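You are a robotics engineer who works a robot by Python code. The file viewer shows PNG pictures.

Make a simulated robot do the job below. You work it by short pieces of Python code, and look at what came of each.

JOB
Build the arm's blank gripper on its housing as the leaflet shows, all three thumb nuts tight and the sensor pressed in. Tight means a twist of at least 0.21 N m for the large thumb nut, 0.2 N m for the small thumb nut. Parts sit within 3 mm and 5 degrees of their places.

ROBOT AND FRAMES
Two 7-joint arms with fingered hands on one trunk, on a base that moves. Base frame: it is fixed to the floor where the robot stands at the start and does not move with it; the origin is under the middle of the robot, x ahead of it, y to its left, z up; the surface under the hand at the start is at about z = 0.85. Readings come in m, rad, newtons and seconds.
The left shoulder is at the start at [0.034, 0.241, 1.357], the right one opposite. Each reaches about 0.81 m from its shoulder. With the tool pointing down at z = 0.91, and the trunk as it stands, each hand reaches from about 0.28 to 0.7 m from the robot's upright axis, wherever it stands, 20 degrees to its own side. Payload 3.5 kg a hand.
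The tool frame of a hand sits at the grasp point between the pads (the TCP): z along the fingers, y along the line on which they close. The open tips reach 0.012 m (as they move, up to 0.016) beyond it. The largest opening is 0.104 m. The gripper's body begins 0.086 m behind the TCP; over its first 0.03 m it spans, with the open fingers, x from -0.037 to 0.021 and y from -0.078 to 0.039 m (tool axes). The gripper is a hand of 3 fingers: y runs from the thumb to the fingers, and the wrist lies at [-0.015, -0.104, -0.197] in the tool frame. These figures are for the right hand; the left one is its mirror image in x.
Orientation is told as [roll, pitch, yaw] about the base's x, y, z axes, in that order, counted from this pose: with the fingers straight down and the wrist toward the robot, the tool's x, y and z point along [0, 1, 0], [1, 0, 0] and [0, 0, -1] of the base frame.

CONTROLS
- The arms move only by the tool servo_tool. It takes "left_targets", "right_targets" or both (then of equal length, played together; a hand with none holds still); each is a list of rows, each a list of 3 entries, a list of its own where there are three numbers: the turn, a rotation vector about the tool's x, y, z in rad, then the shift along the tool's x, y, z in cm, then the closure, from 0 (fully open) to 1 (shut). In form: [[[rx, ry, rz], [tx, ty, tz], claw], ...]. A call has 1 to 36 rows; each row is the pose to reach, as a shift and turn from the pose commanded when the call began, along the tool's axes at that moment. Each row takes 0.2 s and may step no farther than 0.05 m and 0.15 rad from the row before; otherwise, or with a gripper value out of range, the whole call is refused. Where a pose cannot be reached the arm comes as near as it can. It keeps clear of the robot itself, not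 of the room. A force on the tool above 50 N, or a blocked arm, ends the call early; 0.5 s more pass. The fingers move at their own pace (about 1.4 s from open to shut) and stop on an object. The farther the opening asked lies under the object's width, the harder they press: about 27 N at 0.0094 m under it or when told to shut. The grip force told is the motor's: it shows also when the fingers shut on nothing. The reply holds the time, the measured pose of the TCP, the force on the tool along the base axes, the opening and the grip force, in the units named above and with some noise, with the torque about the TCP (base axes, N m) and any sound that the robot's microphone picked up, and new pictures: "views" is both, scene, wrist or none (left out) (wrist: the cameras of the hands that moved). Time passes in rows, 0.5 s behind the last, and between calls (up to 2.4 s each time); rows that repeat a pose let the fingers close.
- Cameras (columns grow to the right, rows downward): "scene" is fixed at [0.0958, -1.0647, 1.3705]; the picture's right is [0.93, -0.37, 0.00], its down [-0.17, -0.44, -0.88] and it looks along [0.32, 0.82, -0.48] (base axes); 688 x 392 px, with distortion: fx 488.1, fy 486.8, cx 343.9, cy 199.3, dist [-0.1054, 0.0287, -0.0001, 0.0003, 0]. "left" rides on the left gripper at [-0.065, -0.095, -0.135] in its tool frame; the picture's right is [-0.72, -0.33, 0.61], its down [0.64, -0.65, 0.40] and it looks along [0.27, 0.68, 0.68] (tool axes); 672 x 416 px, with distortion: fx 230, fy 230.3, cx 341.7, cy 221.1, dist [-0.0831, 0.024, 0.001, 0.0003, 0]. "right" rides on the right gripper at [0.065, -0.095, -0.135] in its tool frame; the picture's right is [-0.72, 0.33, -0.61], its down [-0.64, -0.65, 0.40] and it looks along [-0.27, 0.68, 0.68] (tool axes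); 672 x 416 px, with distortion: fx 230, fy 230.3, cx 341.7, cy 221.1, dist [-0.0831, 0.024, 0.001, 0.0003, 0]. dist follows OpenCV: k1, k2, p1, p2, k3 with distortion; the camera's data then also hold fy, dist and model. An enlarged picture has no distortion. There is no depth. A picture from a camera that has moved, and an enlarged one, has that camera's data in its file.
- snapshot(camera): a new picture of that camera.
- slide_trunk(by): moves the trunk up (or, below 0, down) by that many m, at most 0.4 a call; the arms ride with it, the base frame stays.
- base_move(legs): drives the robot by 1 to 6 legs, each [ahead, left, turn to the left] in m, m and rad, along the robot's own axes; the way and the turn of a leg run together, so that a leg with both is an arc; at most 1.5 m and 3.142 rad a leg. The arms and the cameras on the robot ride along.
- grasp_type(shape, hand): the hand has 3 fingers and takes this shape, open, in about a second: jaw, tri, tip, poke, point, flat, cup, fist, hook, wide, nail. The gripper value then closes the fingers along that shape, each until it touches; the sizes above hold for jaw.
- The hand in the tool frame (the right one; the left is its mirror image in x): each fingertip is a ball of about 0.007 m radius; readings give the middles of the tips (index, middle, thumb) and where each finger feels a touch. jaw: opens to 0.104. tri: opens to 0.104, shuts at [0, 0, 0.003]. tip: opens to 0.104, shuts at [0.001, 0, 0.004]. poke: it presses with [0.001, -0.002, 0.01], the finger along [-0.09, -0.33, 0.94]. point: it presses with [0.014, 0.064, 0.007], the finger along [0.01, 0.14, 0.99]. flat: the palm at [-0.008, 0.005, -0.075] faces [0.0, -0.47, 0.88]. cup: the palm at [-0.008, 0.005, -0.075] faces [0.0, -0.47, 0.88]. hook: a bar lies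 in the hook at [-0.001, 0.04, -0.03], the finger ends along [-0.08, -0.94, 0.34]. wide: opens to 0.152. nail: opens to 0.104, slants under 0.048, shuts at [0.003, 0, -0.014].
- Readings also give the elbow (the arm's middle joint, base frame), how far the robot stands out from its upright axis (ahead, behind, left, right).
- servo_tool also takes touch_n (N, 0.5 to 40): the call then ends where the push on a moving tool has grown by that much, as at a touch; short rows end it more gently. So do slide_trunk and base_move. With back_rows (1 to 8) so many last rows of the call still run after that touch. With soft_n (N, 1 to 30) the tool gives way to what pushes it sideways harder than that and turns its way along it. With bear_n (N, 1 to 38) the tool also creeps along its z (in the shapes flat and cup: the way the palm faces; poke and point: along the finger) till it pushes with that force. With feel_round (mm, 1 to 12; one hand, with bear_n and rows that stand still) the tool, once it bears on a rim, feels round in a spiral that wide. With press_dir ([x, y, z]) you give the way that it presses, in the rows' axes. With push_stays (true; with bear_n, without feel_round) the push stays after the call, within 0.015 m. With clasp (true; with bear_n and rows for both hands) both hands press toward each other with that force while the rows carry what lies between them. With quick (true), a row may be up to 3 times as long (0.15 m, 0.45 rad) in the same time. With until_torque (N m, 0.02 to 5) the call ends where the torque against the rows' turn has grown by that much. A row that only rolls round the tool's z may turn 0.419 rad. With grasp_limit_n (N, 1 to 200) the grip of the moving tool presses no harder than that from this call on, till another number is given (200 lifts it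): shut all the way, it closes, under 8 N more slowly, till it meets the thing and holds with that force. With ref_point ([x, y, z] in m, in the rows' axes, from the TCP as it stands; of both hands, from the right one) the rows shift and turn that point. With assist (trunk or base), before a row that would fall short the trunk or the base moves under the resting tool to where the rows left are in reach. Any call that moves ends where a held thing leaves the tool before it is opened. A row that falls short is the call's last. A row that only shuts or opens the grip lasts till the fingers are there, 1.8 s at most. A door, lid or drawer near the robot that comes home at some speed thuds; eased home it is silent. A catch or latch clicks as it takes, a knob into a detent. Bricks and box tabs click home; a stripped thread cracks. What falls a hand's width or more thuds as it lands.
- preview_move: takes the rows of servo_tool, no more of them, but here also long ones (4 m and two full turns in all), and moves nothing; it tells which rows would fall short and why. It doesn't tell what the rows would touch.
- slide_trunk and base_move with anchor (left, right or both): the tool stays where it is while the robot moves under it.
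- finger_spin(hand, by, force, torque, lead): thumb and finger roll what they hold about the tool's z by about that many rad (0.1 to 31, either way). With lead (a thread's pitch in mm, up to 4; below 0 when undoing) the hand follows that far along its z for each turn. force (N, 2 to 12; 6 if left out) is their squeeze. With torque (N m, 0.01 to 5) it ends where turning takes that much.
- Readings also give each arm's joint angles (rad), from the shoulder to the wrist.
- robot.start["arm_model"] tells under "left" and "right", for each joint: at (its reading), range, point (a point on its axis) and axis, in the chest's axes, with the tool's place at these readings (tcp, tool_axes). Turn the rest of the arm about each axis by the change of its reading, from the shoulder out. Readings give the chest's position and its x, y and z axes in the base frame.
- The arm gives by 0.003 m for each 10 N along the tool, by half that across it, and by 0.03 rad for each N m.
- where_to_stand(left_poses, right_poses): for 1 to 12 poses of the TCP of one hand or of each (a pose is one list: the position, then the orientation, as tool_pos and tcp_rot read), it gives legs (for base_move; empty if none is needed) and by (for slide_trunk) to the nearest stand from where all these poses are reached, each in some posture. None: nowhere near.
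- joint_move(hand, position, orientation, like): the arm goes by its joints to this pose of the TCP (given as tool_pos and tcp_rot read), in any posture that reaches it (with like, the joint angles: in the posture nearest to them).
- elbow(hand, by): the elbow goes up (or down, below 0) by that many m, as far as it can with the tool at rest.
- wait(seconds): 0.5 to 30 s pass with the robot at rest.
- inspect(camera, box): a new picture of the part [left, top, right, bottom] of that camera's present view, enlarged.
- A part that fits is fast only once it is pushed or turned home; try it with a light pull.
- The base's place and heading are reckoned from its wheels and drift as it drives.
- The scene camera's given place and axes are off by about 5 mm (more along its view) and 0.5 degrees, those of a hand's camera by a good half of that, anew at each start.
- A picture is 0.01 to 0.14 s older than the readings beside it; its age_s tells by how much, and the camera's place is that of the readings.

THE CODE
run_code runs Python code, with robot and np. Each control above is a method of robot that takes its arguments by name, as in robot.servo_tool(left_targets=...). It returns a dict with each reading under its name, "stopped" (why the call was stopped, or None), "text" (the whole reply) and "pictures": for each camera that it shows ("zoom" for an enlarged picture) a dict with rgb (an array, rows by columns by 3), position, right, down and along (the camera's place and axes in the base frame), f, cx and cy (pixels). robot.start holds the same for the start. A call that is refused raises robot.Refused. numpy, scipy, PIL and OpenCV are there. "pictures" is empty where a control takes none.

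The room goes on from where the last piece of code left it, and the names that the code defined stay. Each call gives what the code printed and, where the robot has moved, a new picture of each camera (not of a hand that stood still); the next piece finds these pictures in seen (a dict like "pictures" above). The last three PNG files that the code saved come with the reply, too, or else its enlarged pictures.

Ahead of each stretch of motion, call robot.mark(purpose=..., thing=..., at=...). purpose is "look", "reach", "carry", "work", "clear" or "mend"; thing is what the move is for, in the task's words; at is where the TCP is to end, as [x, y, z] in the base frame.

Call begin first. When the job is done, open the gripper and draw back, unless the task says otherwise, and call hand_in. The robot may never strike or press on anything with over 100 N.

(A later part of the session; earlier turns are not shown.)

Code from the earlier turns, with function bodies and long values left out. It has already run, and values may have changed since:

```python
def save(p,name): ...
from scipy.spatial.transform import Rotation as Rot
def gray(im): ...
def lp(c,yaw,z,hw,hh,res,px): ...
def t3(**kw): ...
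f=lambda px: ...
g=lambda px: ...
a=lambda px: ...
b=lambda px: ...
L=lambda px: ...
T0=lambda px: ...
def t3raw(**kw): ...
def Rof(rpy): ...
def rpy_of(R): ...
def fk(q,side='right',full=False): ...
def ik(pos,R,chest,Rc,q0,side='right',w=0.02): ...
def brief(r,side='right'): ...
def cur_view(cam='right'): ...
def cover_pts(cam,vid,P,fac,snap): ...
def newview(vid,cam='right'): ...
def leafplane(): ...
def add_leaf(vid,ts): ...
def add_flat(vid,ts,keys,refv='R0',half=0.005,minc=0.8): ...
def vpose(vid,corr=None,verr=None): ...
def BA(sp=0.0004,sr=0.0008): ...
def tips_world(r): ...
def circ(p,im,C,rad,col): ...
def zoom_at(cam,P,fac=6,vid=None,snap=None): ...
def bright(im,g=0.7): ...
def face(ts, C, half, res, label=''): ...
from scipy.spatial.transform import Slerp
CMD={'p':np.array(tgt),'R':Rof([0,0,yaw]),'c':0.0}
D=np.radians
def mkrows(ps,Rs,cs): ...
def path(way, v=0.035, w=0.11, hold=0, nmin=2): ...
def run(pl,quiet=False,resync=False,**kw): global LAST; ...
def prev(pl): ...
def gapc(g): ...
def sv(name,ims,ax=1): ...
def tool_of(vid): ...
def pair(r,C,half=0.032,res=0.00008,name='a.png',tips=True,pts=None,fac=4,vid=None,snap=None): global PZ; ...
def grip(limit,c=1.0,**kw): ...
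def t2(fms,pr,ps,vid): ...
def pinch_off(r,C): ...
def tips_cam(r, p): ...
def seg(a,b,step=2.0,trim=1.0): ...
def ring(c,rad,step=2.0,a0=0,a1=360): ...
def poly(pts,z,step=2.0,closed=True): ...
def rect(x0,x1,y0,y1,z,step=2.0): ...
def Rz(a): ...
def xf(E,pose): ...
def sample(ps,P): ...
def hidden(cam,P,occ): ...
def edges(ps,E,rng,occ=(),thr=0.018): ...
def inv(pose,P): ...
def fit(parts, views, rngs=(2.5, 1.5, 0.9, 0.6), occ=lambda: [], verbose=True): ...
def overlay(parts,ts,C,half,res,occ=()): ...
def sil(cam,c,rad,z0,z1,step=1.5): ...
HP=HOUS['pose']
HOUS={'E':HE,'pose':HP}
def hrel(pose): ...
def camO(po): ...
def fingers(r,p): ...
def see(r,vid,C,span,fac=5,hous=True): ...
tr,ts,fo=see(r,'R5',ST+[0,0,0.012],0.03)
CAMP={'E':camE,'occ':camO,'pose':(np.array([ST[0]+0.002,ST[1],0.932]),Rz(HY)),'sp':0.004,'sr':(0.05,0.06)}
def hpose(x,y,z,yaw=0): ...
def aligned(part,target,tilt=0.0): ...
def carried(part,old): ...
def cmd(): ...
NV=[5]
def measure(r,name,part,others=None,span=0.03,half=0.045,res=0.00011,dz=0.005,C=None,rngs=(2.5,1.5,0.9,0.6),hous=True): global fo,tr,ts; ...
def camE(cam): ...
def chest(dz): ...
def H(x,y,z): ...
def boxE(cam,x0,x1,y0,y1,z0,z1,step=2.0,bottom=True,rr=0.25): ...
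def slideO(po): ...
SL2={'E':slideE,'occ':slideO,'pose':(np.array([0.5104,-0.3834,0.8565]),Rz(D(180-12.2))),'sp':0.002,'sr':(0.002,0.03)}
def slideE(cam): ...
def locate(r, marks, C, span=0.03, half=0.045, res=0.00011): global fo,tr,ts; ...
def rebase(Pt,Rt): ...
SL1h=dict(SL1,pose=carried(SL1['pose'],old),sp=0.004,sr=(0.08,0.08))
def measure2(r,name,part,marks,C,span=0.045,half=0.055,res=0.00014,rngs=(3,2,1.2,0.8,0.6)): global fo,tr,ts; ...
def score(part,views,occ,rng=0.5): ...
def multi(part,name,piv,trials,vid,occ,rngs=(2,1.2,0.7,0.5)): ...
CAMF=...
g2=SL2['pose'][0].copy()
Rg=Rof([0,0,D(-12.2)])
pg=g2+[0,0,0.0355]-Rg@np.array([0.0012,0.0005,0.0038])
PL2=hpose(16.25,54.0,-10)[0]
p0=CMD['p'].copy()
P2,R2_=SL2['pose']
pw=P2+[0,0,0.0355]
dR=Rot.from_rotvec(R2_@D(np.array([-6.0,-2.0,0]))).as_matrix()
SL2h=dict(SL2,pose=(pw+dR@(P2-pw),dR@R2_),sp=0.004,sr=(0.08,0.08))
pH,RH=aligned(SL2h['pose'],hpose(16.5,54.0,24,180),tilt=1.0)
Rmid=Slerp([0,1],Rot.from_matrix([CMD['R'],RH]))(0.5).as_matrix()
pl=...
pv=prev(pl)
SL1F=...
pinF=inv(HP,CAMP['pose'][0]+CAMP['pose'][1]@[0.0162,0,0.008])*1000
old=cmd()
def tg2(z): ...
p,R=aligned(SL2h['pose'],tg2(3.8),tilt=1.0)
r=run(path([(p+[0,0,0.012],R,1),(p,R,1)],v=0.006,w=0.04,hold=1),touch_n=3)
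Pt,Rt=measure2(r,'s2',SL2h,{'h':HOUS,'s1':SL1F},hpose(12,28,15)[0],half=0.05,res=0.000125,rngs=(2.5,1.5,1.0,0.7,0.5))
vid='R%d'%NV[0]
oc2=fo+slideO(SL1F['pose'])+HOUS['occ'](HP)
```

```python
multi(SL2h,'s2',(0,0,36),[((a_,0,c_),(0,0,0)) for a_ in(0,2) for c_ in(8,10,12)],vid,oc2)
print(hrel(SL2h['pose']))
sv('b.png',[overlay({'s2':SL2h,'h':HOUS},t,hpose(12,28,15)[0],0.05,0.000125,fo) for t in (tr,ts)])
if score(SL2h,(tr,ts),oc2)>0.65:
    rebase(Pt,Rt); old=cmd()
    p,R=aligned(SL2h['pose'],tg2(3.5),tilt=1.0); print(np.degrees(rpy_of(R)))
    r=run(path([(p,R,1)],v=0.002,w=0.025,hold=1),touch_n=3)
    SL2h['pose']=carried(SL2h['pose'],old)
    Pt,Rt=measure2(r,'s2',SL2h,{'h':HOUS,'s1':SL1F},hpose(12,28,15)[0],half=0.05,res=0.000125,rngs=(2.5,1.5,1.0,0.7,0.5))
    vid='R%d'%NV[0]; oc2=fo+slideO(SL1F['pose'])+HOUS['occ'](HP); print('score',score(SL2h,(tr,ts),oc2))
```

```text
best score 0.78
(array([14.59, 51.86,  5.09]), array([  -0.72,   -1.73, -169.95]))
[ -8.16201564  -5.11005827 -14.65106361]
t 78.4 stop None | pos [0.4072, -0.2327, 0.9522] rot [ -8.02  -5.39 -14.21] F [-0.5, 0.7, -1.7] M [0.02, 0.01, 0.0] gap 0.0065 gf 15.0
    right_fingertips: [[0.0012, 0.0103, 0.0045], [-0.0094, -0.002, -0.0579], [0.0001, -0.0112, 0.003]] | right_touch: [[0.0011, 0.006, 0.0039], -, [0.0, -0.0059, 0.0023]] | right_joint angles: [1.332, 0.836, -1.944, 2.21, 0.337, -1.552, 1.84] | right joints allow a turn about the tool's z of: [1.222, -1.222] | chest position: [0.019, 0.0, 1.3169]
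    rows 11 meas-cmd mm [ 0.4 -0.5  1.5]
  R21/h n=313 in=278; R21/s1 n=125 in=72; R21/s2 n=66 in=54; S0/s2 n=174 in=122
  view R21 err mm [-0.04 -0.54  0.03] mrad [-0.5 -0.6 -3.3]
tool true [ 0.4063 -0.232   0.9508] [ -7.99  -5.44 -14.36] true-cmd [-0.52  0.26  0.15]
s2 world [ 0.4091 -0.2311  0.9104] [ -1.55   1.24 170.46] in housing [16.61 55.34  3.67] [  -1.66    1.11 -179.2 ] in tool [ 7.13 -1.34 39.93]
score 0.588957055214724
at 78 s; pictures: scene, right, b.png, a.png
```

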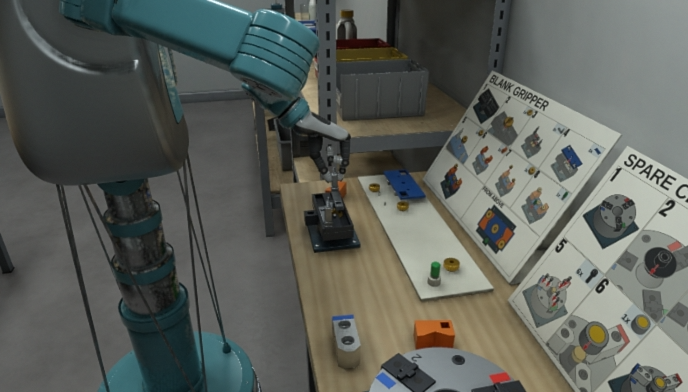

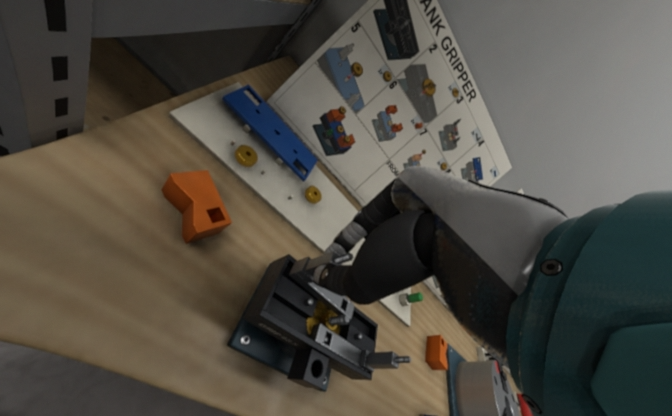

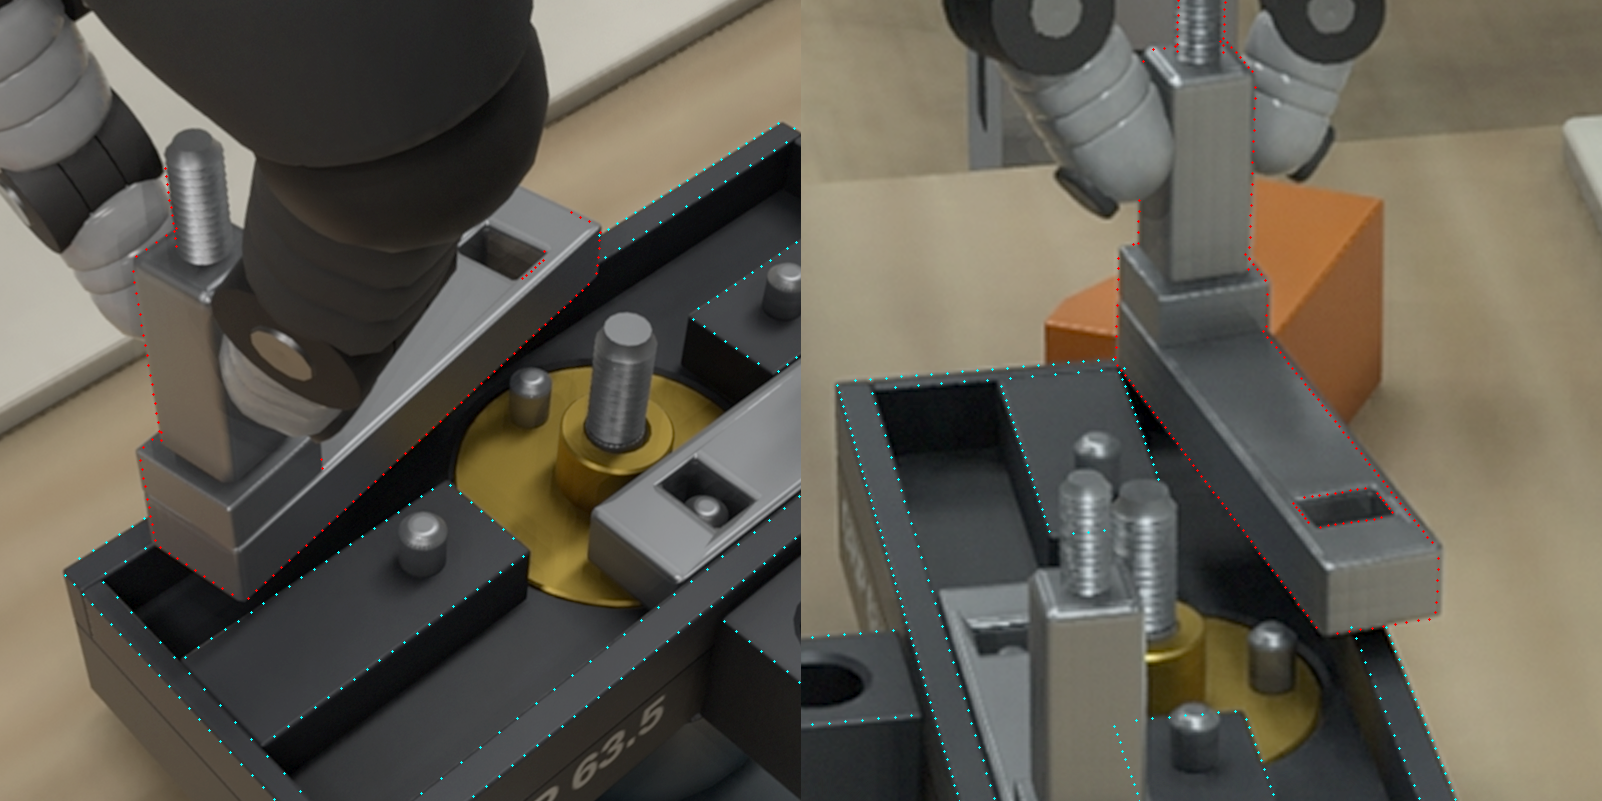

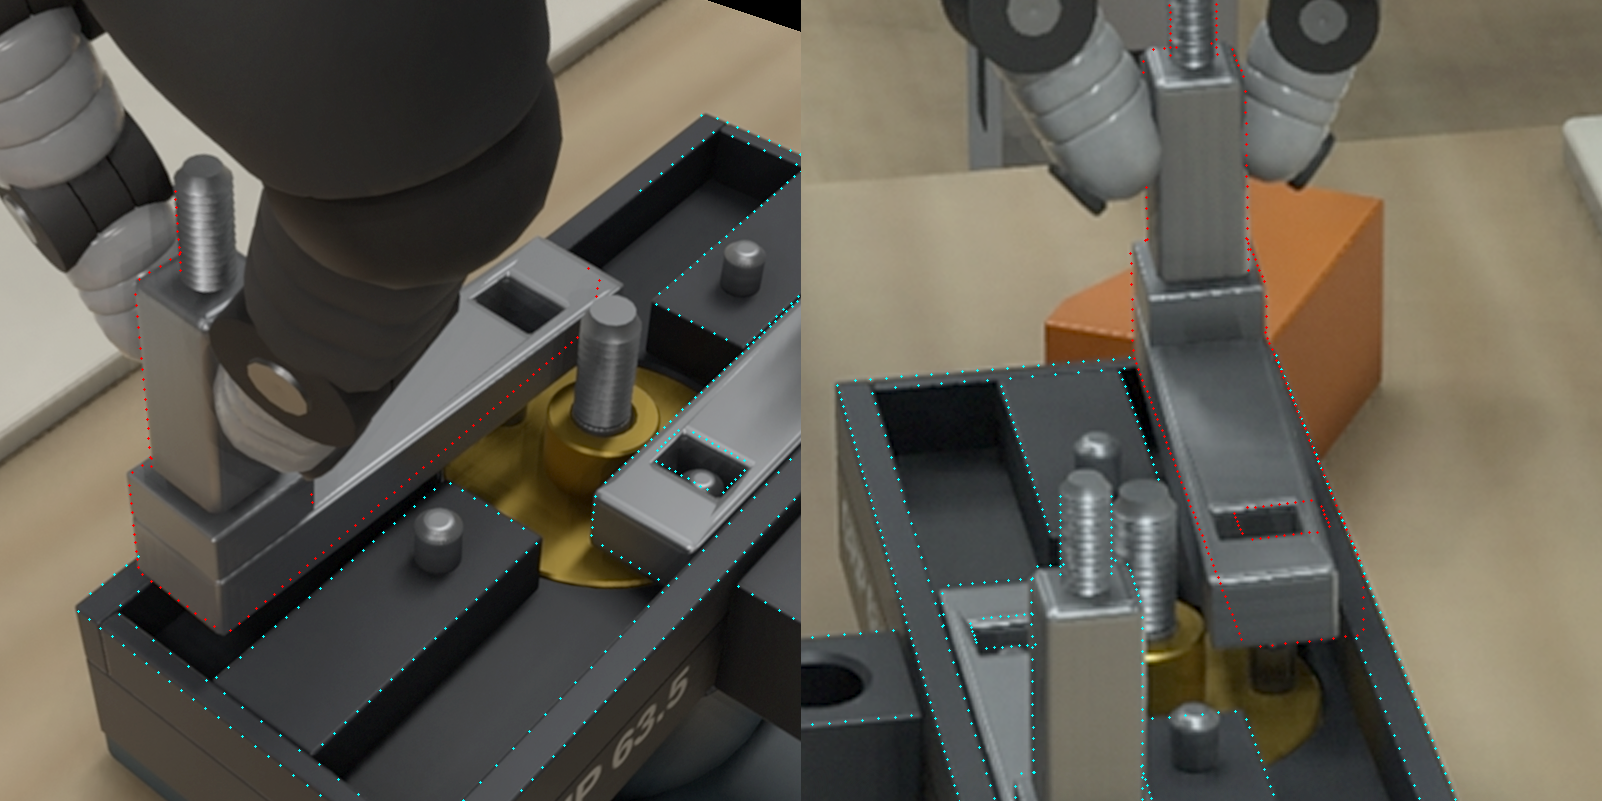

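```python
def refine(part,name,piv,oc,yaws=(-4,-2,0,2),tl=(0,)):
    vid='R%d'%NV[0]; multi(part,name,piv,[((a_,0,c_),(0,0,0)) for a_ in tl for c_ in yaws],vid,oc); print(name,hrel(part['pose']))
refine(SL2h,'s2',(0,0,20),oc2,tl=(0,1.5))
sv('b.png',[overlay({'s2':SL2h,'h':HOUS},t,hpose(12,28,15)[0],0.05,0.000125,fo) for t in (tr,ts)])
for nm,P in (('post',(0,0,0)),('slot',(0,54.1,0)),('end',(0,67.6,0))): print(nm,(inv(HP,SL2h['pose'][0]+SL2h['pose'][1]@np.array(P)/1000)*1000).round(2))
```

```text
best score 0.80
s2 (array([16.27, 55.41,  3.62]), array([ -1.69,   0.58, 177.77]))
post [16.27 55.41  3.62]
slot [14.18  1.37  2.02]
end [ 13.66 -12.11   1.62]
at 78 s; pictures: b.png
```

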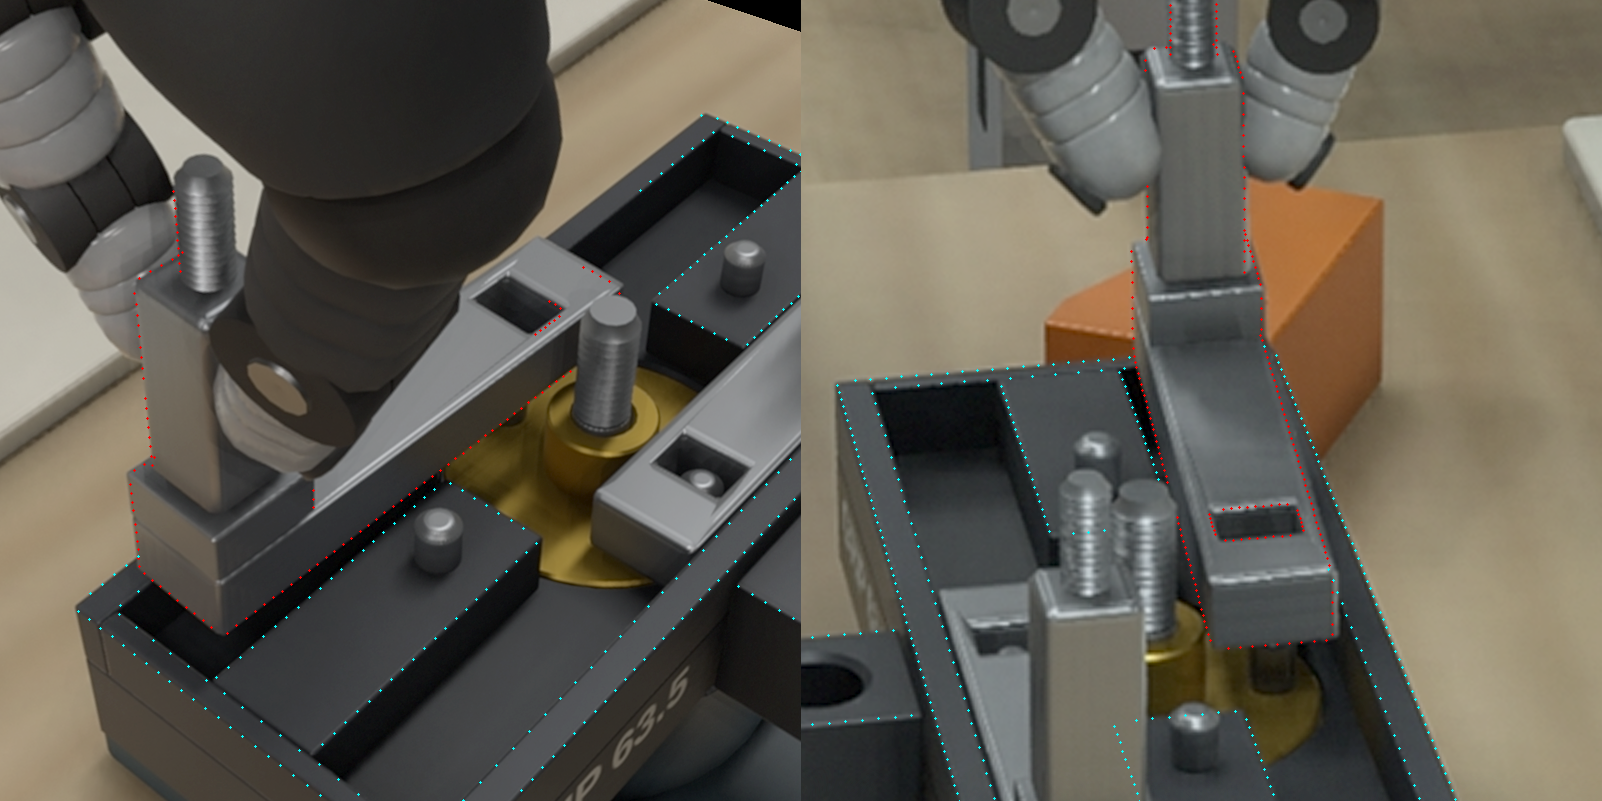

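```python
def flat(part,x,y,z,yaw):
    # target with the part's present tilt, but the asked place and turn
    cur=Rot.from_matrix(HP[1].T@part['pose'][1]).as_euler('xyz')[2]; t=hpose(x,y,z)[0]
    return (t,HP[1]@Rz(D(yaw)-cur)@HP[1].T@part['pose'][1])
rebase(Pt,Rt); old=cmd()
p,R=aligned(SL2h['pose'],flat(SL2h,16.25,54.0,3.3,180))
r=run(path([(p,R,1),(p+[0,0,-0.001],R,1),(p+[0,0,-0.004],R,1)],v=0.0012,w=0.02,hold=1),touch_n=2.5)
SL2h['pose']=carried(SL2h['pose'],old)
Pt,Rt=measure2(r,'s2',SL2h,{'h':HOUS,'s1':SL1F},hpose(12,28,12)[0],half=0.05,res=0.000125,rngs=(1.5,1.0,0.7,0.5))
oc2=fo+slideO(SL1F['pose'])+HOUS['occ'](HP); refine(SL2h,'s2',(0,0,20),oc2,yaws=(-2,0,2))
sv('a.png',[overlay({'s2':SL2h,'h':HOUS},t,hpose(12,28,12)[0],0.05,0.000125,fo) for t in (tr,ts)])
for nm,P in (('post',(0,0,0)),('slot',(0,54.1,0)),('end',(0,67.6,0))): print(nm,(inv(HP,SL2h['pose'][0]+SL2h['pose'][1]@np.array(P)/1000)*1000).round(2))
```

```text
t 80.4 stop None | pos [0.4073, -0.2328, 0.9471] rot [ -7.85  -5.21 -12.26] F [-1.0, 0.3, -1.5] M [0.03, 0.01, 0.0] gap 0.0065 gf 15.2
    right_fingertips: [[0.0012, 0.0103, 0.0045], [-0.0094, -0.002, -0.0579], [0.0001, -0.0112, 0.003]] | right_touch: [[0.0005, 0.0056, 0.0044], -, [0.0006, -0.0056, 0.0026]] | right_joint angles: [1.328, 0.852, -1.955, 2.208, 0.311, -1.511, 1.815] | right joints allow a turn about the tool's z of: [1.396, -1.222] | chest position: [0.019, 0.0001, 1.3169]
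    rows 9 meas-cmd mm [1.2 0.6 0.6]
  R22/h n=322 in=292; R22/s1 n=121 in=73; R22/s2 n=113 in=82; S0/s2 n=190 in=154
  view R22 err mm [-0.05  0.53 -0.2 ] mrad [ 0.8 -1.  -2. ]
tool true [ 0.4064 -0.2334  0.9469] [ -7.92  -5.36 -12.36] true-cmd [0.29 0.08 0.33]
s2 world [ 0.4084 -0.2324  0.9064] [ -1.23   0.17 169.32] in housing [16.15 53.92 -0.3 ] [-1.3400e+00  3.0000e-02  1.7966e+02] in tool [ 6.89 -1.98 39.88]
best score 0.77
s2 (array([16.14, 53.92, -0.28]), array([-1.3700e+00, -2.0000e-02,  1.7967e+02]))
post [16.14 53.92 -0.28]
slot [15.83 -0.16 -1.57]
end [ 15.75 -13.66  -1.9 ]
at 80 s; pictures: scene, right, a.png
```

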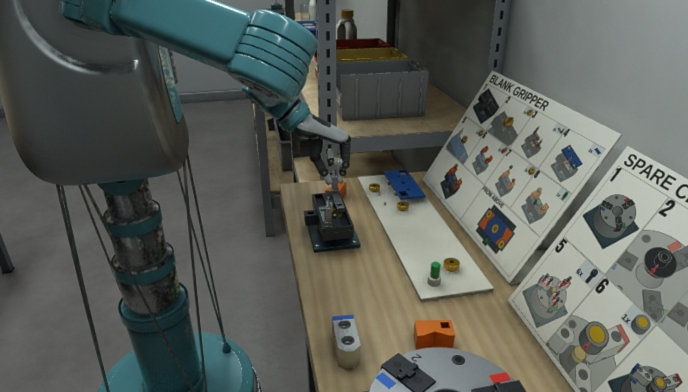

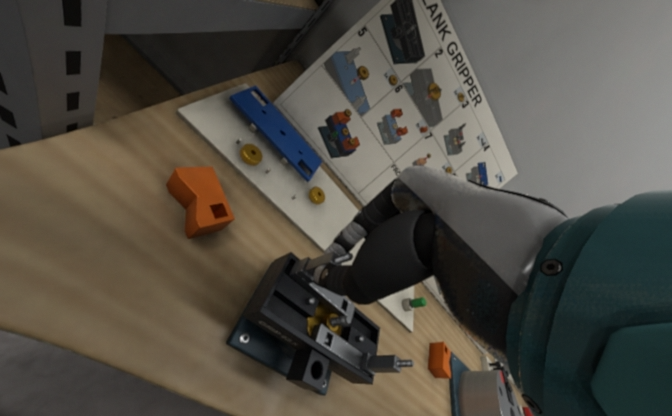

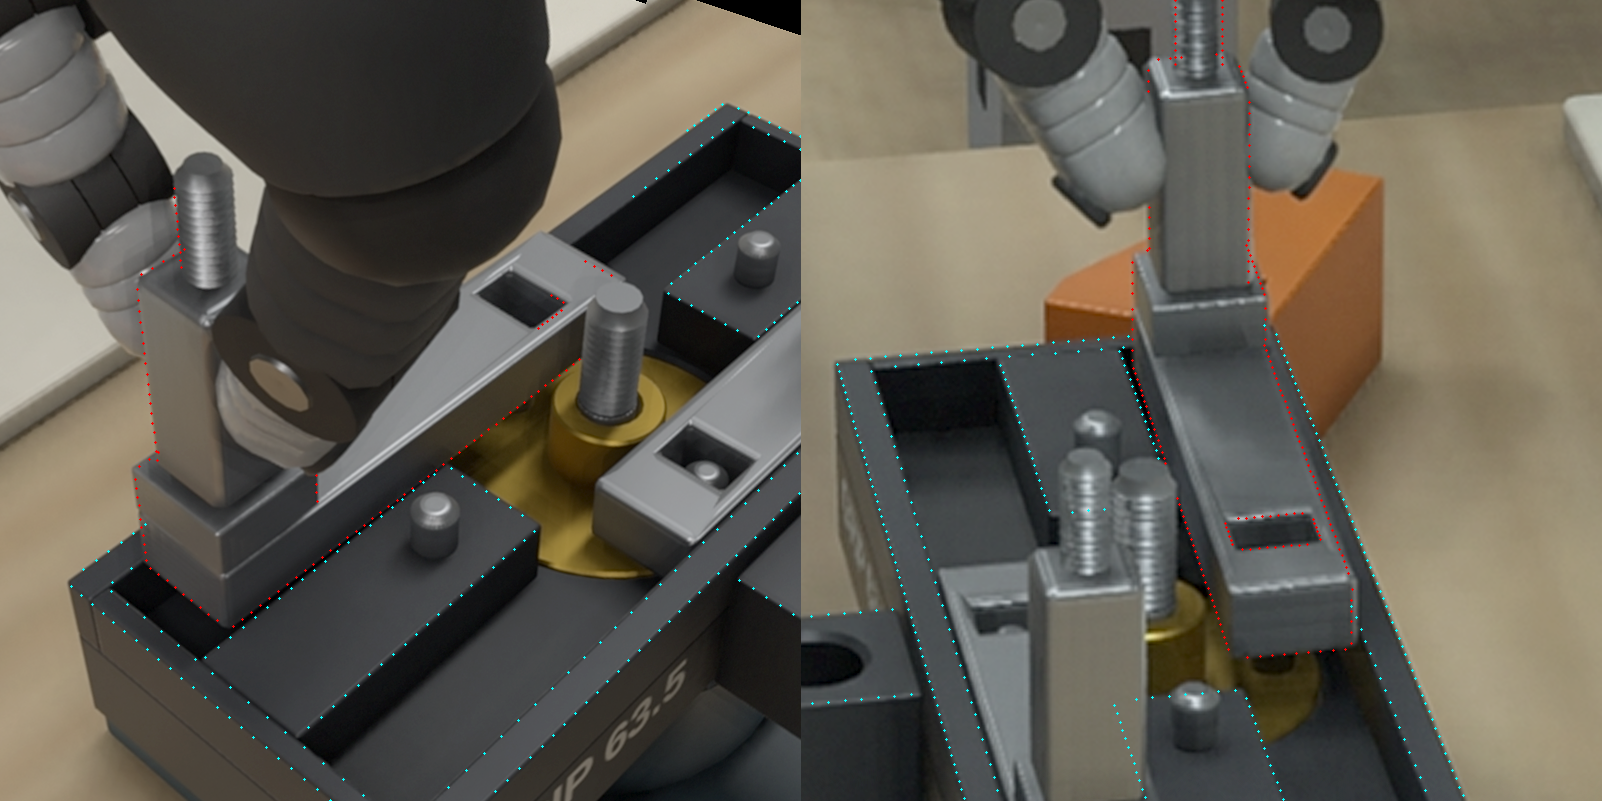

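```python
old=cmd(); p=CMD['p'].copy()
r=run(path([(p+[0,0,-0.007],None,1),(p+[0,0,-0.0105],None,1)],v=0.0013),touch_n=2.5,quiet=True)
SL2h['pose']=hpose(16.2,54.0,-9.0,180)
Pt,Rt=measure2(r,'s2',SL2h,{'h':HOUS,'s1':SL1F},hpose(12,28,12)[0],half=0.05,res=0.000125,rngs=(2,1.5,1.0,0.7,0.5))
```

```text
t 82.8 stop stopped in row 9 (right hand): the force on the tool changed by as much as was asked; the commanded pose now lies on the row's line, as far along as the tool got | pos [0.406, -0.2322, 0.9387] rot [ -7.96  -5.21 -12.26] F [0.6, 1.3, -0.7] M [0.0, -0.02, -0.04] gap 0.0065 gf 14.9
    rows 11 meas-cmd mm [-0.1  1.2  2.7]
  R23/h n=295 in=271; R23/s1 n=109 in=92; R23/s2 n=51 in=32; S0/s2 n=148 in=109
  view R23 err mm [ 0.53 -0.18 -0.21] mrad [-0.6 -0.4 -0.8]
tool true [ 0.4059 -0.2318  0.9394] [ -7.89  -5.35 -12.34] true-cmd [-0.12  0.41  0.7 ]
s2 world [ 0.409  -0.231   0.8989] [ -0.92   1.59 171.6 ] in housing [16.42 55.5  -7.83] [  -1.03    1.46 -178.06] in tool [ 7.04 -0.93 40.04]
at 83 s; pictures: scene, right, a.png
```

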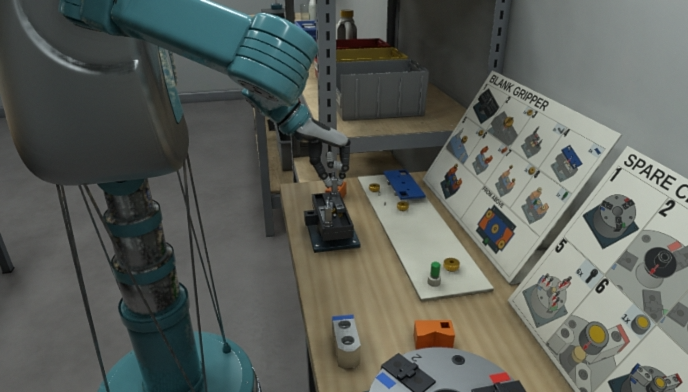

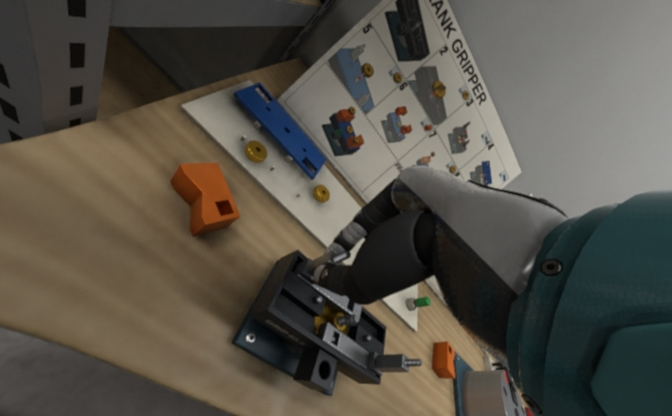

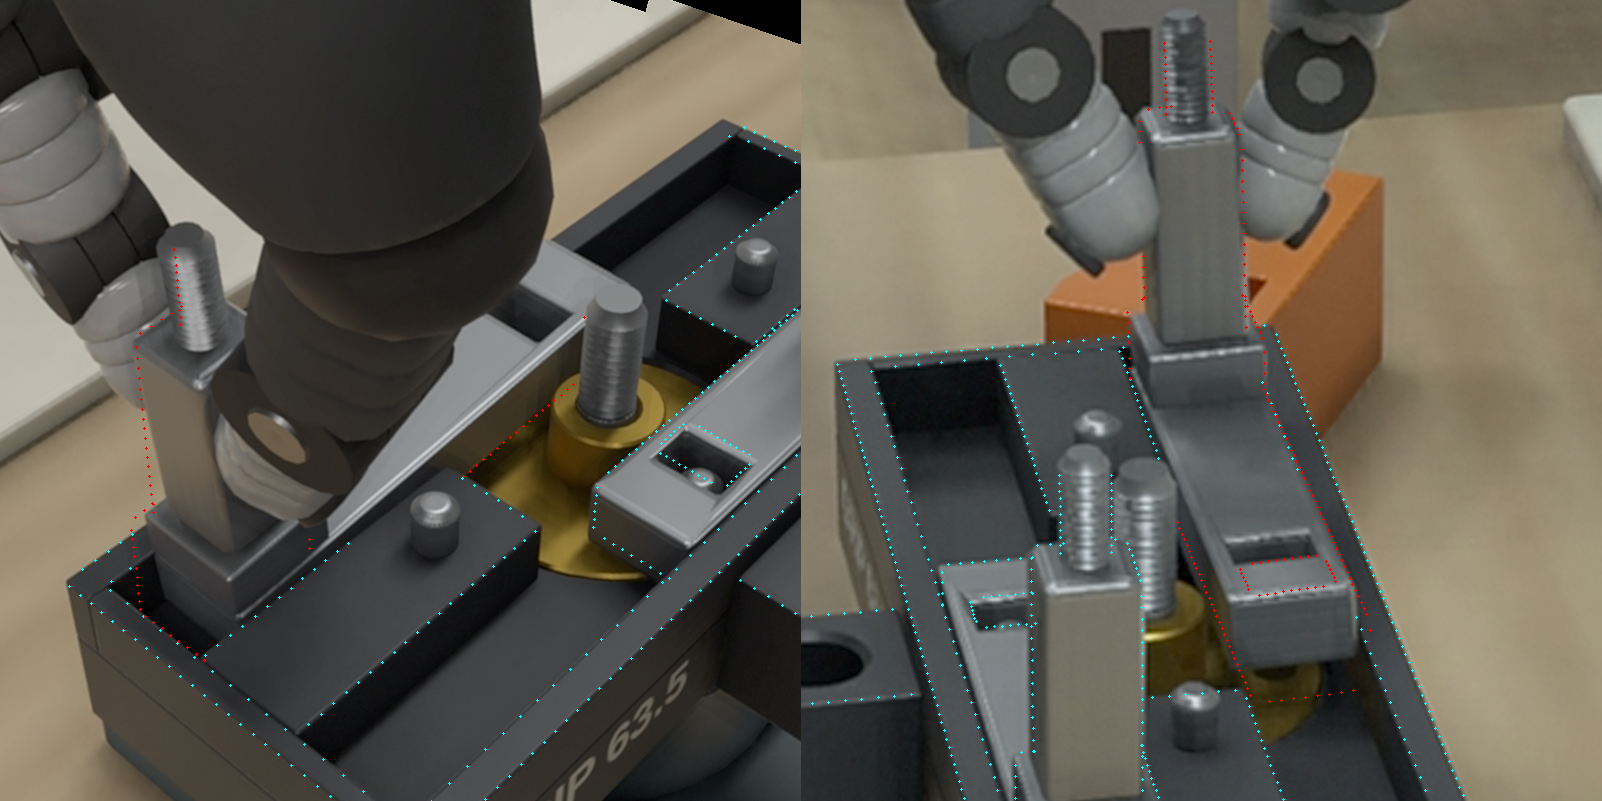

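```python
oc2=fo+slideO(SL1F['pose'])+HOUS['occ'](HP); SL2h['pose']=hpose(16.2,55.0,-7.8,180)
refine(SL2h,'s2',(0,0,36),oc2,yaws=(-1,1),tl=(3,5,7))
def spts(part):
    for nm,P in (('post',(0,0,0)),('slot bottom',(0,54.1,0)),('slot top',(0,54.1,9.8)),('end',(0,67.6,0))): print(nm,(inv(HP,part['pose'][0]+part['pose'][1]@np.array(P)/1000)*1000).round(2))
spts(SL2h)
vid='R%d'%NV[0]
fit({'cam':CAMP,'h':HOUS,'s1':SL1F,'s2':dict(SL2h,sp=None)},{vid:(tr,False),'S0':(ts,False)},occ=lambda:fo,rngs=(1.2,0.8,0.5)); print(hrel(CAMP['pose']))
sv('a.png',[overlay({'s2':SL2h,'h':HOUS,'cam':CAMF,'s1':SL1F},t,hpose(12,10,0)[0],0.035,0.00008,fo) for t in (tr,ts)])
pl_=zoom_at('left',hpose(12,10,0)[0],6); save(pl_,'b.png')
```

```text
best score 0.69
s2 (array([16.38, 51.67, -7.82]), array([  4.76,   1.22, 179.87]))
post [16.38 51.67 -7.82]
slot bottom [16.17 -2.24 -3.33]
slot top [15.96 -1.43  6.43]
end [ 16.12 -15.69  -2.21]
  R23/cam n=44 in=29; S0/cam n=38 in=27
(array([ -0.43,  -0.07, -17.46]), array([0.41, 0.14, 2.75]))
at 83 s; pictures: a.png, b.png
```

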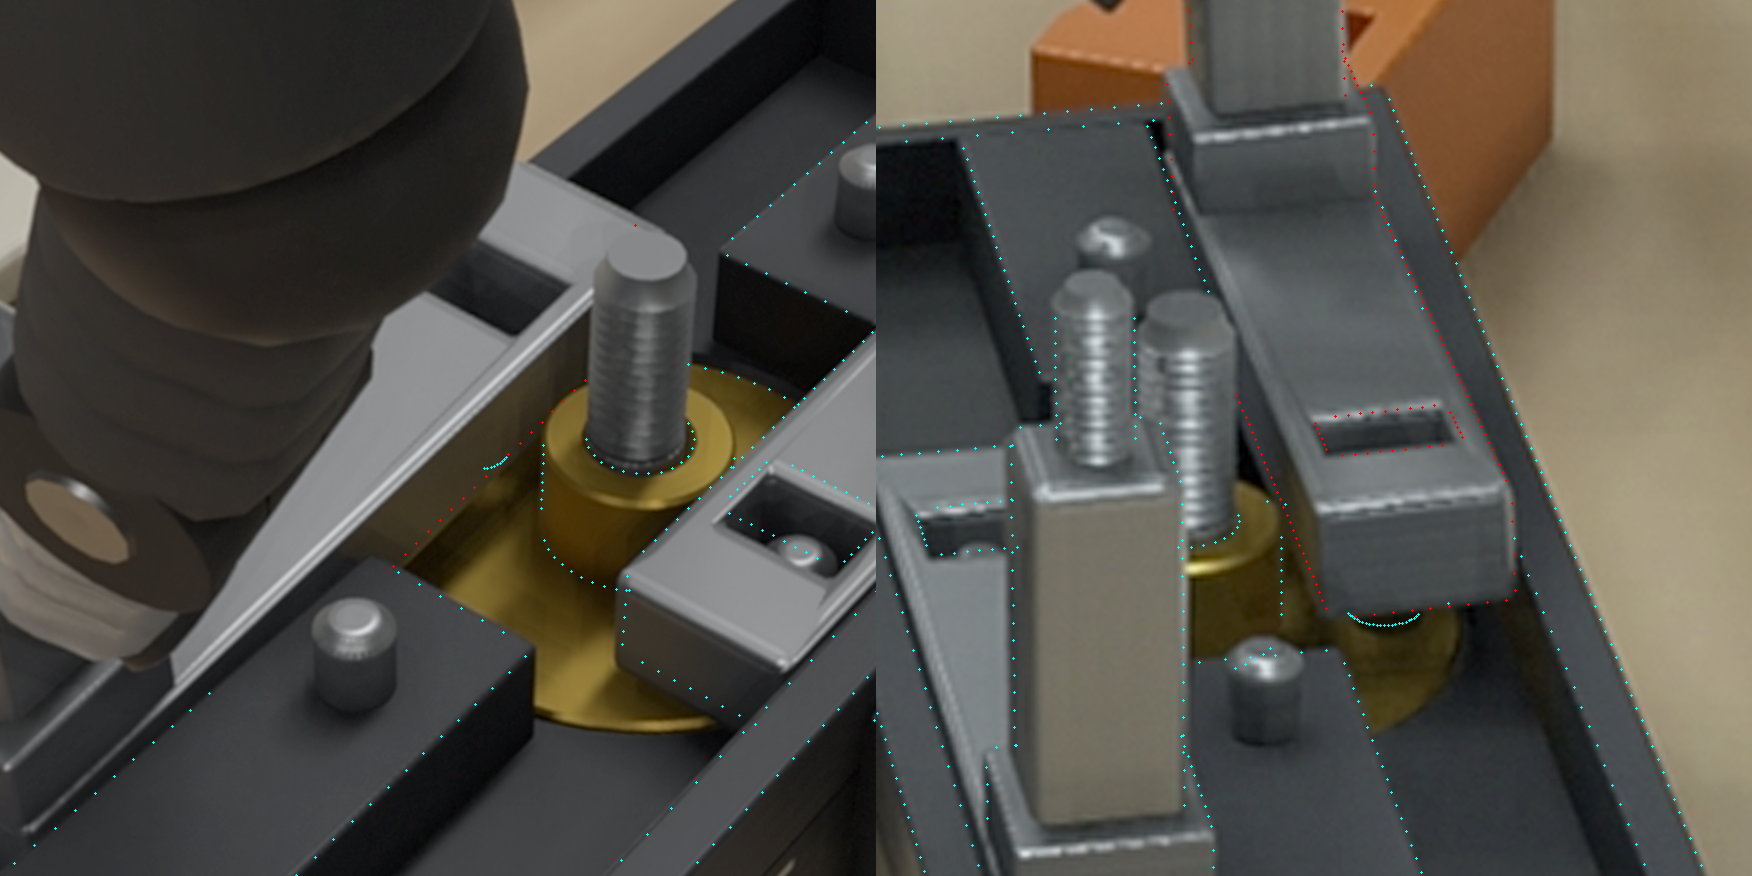

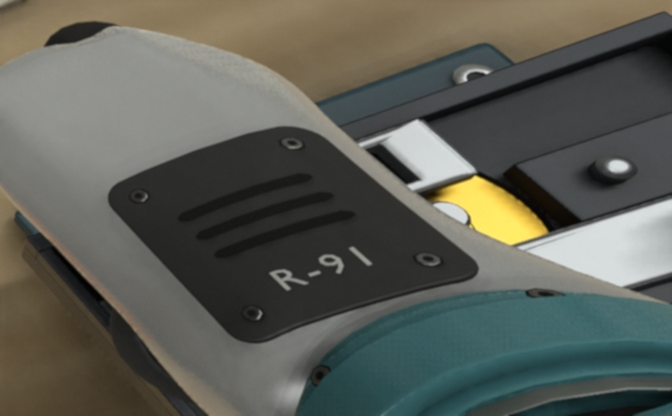

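```python
rebase(Pt,Rt); old=cmd(); p=CMD['p'].copy(); ey=HP[1]@np.array([0,1.,0])
r=run(path([(p+[0,0,0.001]+ey*0.0006,None,1),(p+[0,0,0.0012]+ey*0.0022,None,1)],v=0.0007,hold=1),touch_n=3,quiet=True)
SL2h['pose']=carried(SL2h['pose'],old)
Pt,Rt=measure2(r,'s2',SL2h,{'h':HOUS,'s1':SL1F},hpose(12,28,12)[0],half=0.05,res=0.000125,rngs=(1.0,0.7))
oc2=fo+slideO(SL1F['pose'])+HOUS['occ'](HP)
refine(SL2h,'s2',(0,0,36),oc2,yaws=(0,),tl=(1,0,-1.5,-3,-4.5,-6)); spts(SL2h)
sv('a.png',[overlay({'s2':SL2h,'h':HOUS},t,hpose(12,28,12)[0],0.05,0.000125,fo) for t in (tr,ts)])
```

```text
t 84.3 stop None | pos [0.4067, -0.2315, 0.9403] rot [ -7.96  -5.21 -12.26] F [0.2, -0.7, -2.4] M [0.03, 0.02, 0.02] gap 0.0065 gf 14.7
    rows 7 meas-cmd mm [ 0.4 -1.9 -0.3]
  R24/h n=296 in=246; R24/s1 n=113 in=88; R24/s2 n=60 in=38; S0/s2 n=128 in=75
  view R24 err mm [ 0.88  0.33 -0.26] mrad [ 0.  -1.7 -3.1]
tool true [ 0.4059 -0.2316  0.94  ] [ -7.84  -5.33 -12.33] true-cmd [-0.34 -2.02 -0.56]
s2 world [ 0.4085 -0.2317  0.8999] [  3.55   0.74 170.31] in housing [16.08 54.64 -6.84] [   3.45    0.61 -179.34] in tool [ 5.94 -1.21 39.8 ]
best score 0.71
s2 (array([16.  , 54.74, -7.31]), array([  -0.2 ,    0.59, -180.  ]))
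post [16.   54.74 -7.31]
slot bottom [16.01  0.64 -7.49]
slot top [15.9   0.61  2.31]
end [ 16.01 -12.86  -7.54]
at 84 s; pictures: scene, a.png
```

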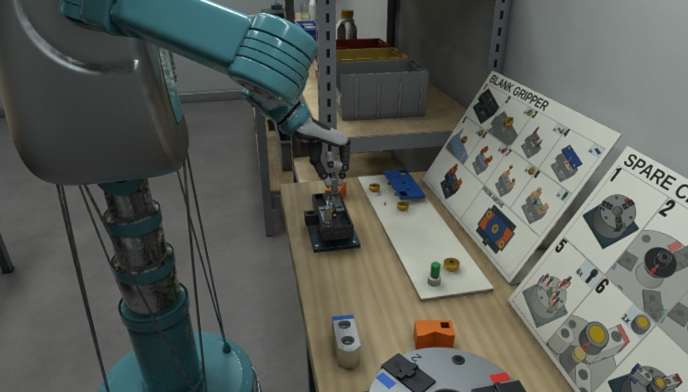

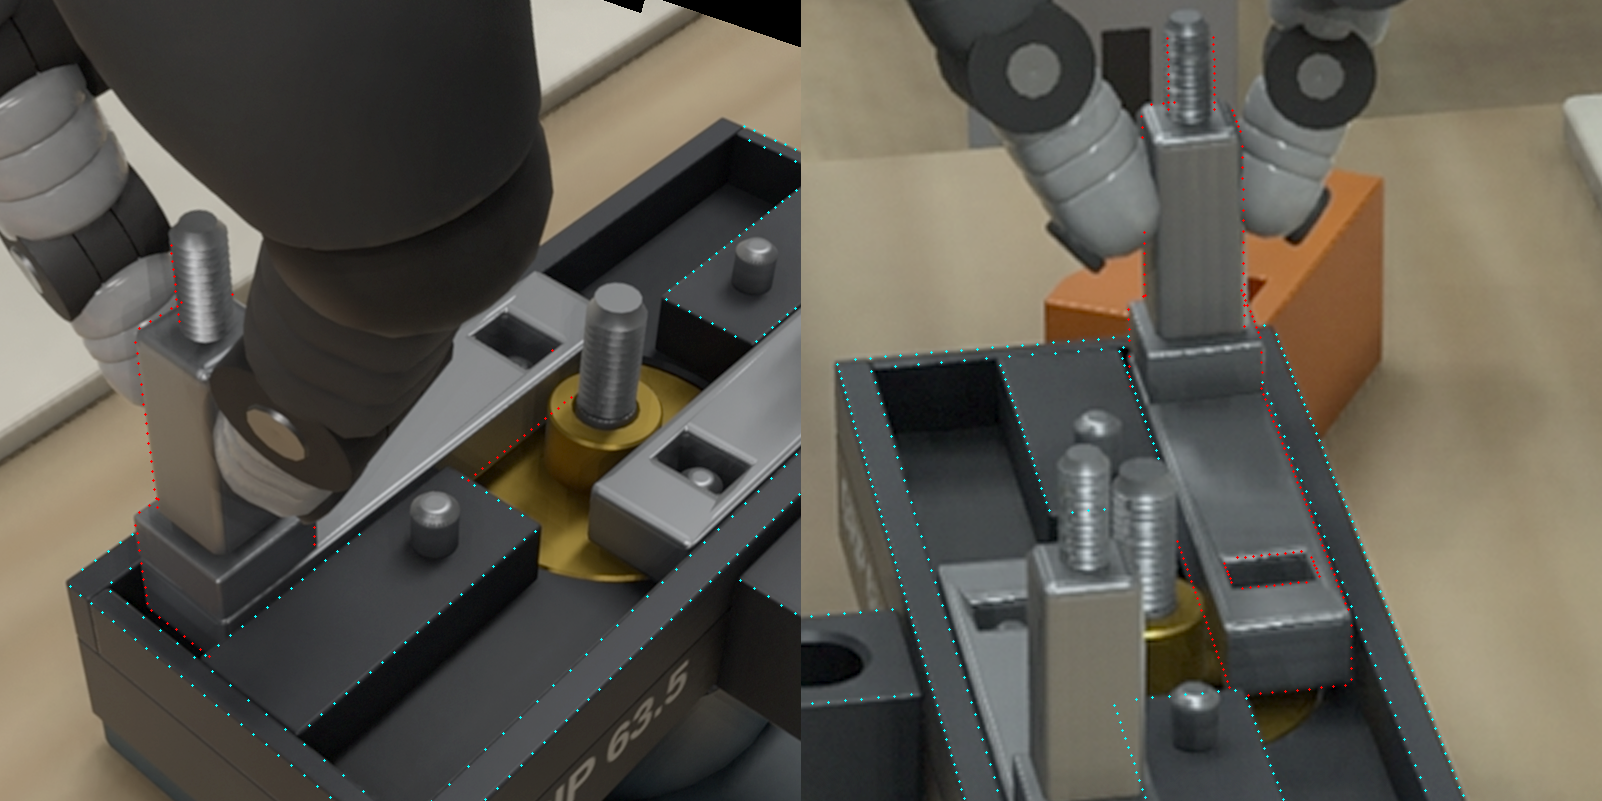

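```python
p=CMD['p'].copy()
r=run(path([(p+[0,0,-0.001]-ey*0.0015,None,1),(p+[0,0,-0.0032]-ey*0.002,None,1)],v=0.001),touch_n=2.5,quiet=True)
p=CMD['p'].copy()
robot.mark(purpose='clear',thing='second slide (leaflet step 3)',at=[float(p[0]),float(p[1]),0.98])
Rn=Rof([0,0,D(-10)]); sl=Slerp([0,1],Rot.from_matrix([CMD['R'],Rn])); Rs_=[CMD['R']]*4+[sl(0.3).as_matrix(),sl(0.7).as_matrix(),Rn]
r=run(([p,p,p+[0,0,0.003],p+[0,0,0.014],p+[0.002,0.001,0.03],p+[0.006,0.003,0.042],p+[0.012,0.005,0.046]],Rs_,[gapc(0.018),gapc(0.026),gapc(0.030),gapc(0.032),gapc(0.034),gapc(0.04),gapc(0.05)]),quiet=True)
SL2h['pose']=hpose(16.2,54.5,-9.3,180)
Pt,Rt=measure2(r,'s2',SL2h,{'h':HOUS},hpose(0,0,12)[0],span=0.06,half=0.075,res=0.00016,rngs=(1.5,1.0,0.7,0.5))
vid='R%d'%NV[0]; SL1h['sr']=SL2h['sr']=(0.01,0.03)
parts={'cam':CAMP,'h':HOUS,'s1':SL1h,'s2':SL2h}
fit(parts,{vid:(tr,True),'S0':(ts,False)},occ=lambda:fo,rngs=(1.2,0.8,0.5))
for k in ('cam','s1','s2'): print(k,hrel(parts[k]['pose']))
sv('a.png',[overlay(parts,t,hpose(0,0,12)[0],0.075,0.00016,fo) for t in (tr,ts)])
```

```text
t 85.8 stop None | pos [0.4071, -0.233, 0.9376] rot [ -7.85  -5.21 -12.26] F [0.1, 1.5, -0.4] M [0.04, -0.02, 0.03] gap 0.0065 gf 14.9
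    rows 6 meas-cmd mm [ 1.2 -1.4  0.2]
t 88.7 stop None | pos [0.4194, -0.2285, 0.9845] rot [-0.4   0.23 -9.91] F [-0.4, 0.5, 0.3] M [0.01, 0.02, 0.0] gap 0.049 gf 0.2
    rows 7 meas-cmd mm [ 1.5 -1.9  1.1]
  R25/h n=329 in=280; R25/s2 n=72 in=62; S0/s2 n=172 in=125
  view R25 err mm [-0.61 -1.51 -0.21] mrad [ 0.7 -2.3 -1.4]
tool true [ 0.4182 -0.2296  0.9837] [ -0.31   0.05 -10.  ] true-cmd [ 0.3  -3.03  0.26]
s2 world [ 0.4085 -0.2323  0.8973] [-7.0000e-01  1.6000e-01  1.6975e+02] in housing [16.17 54.12 -9.41] [-8.000e-01  2.000e-02 -1.799e+02] in tool [-3.83 -9.03 86.4 ]
  R25/cam n=39 in=25; R25/h n=328 in=279; R25/s1 n=168 in=149; R25/s2 n=71 in=63; S0/cam n=21 in=17; S0/s1 n=112 in=75; S0/s2 n=167 in=120
  view R25 err mm [-0.42 -1.5  -0.29] mrad [ 0.4 -1.5 -1.3]
cam (array([ -0.69,   0.68, -16.91]), array([0.33, 0.13, 3.05]))
s1 (array([-15.94, -53.78,  -9.54]), array([-0.27, -0.1 , -0.29]))
s2 (array([16.15, 54.12, -9.41]), array([-8.2000e-01, -1.0000e-02, -1.7989e+02]))
at 89 s; pictures: scene, right, a.png
```

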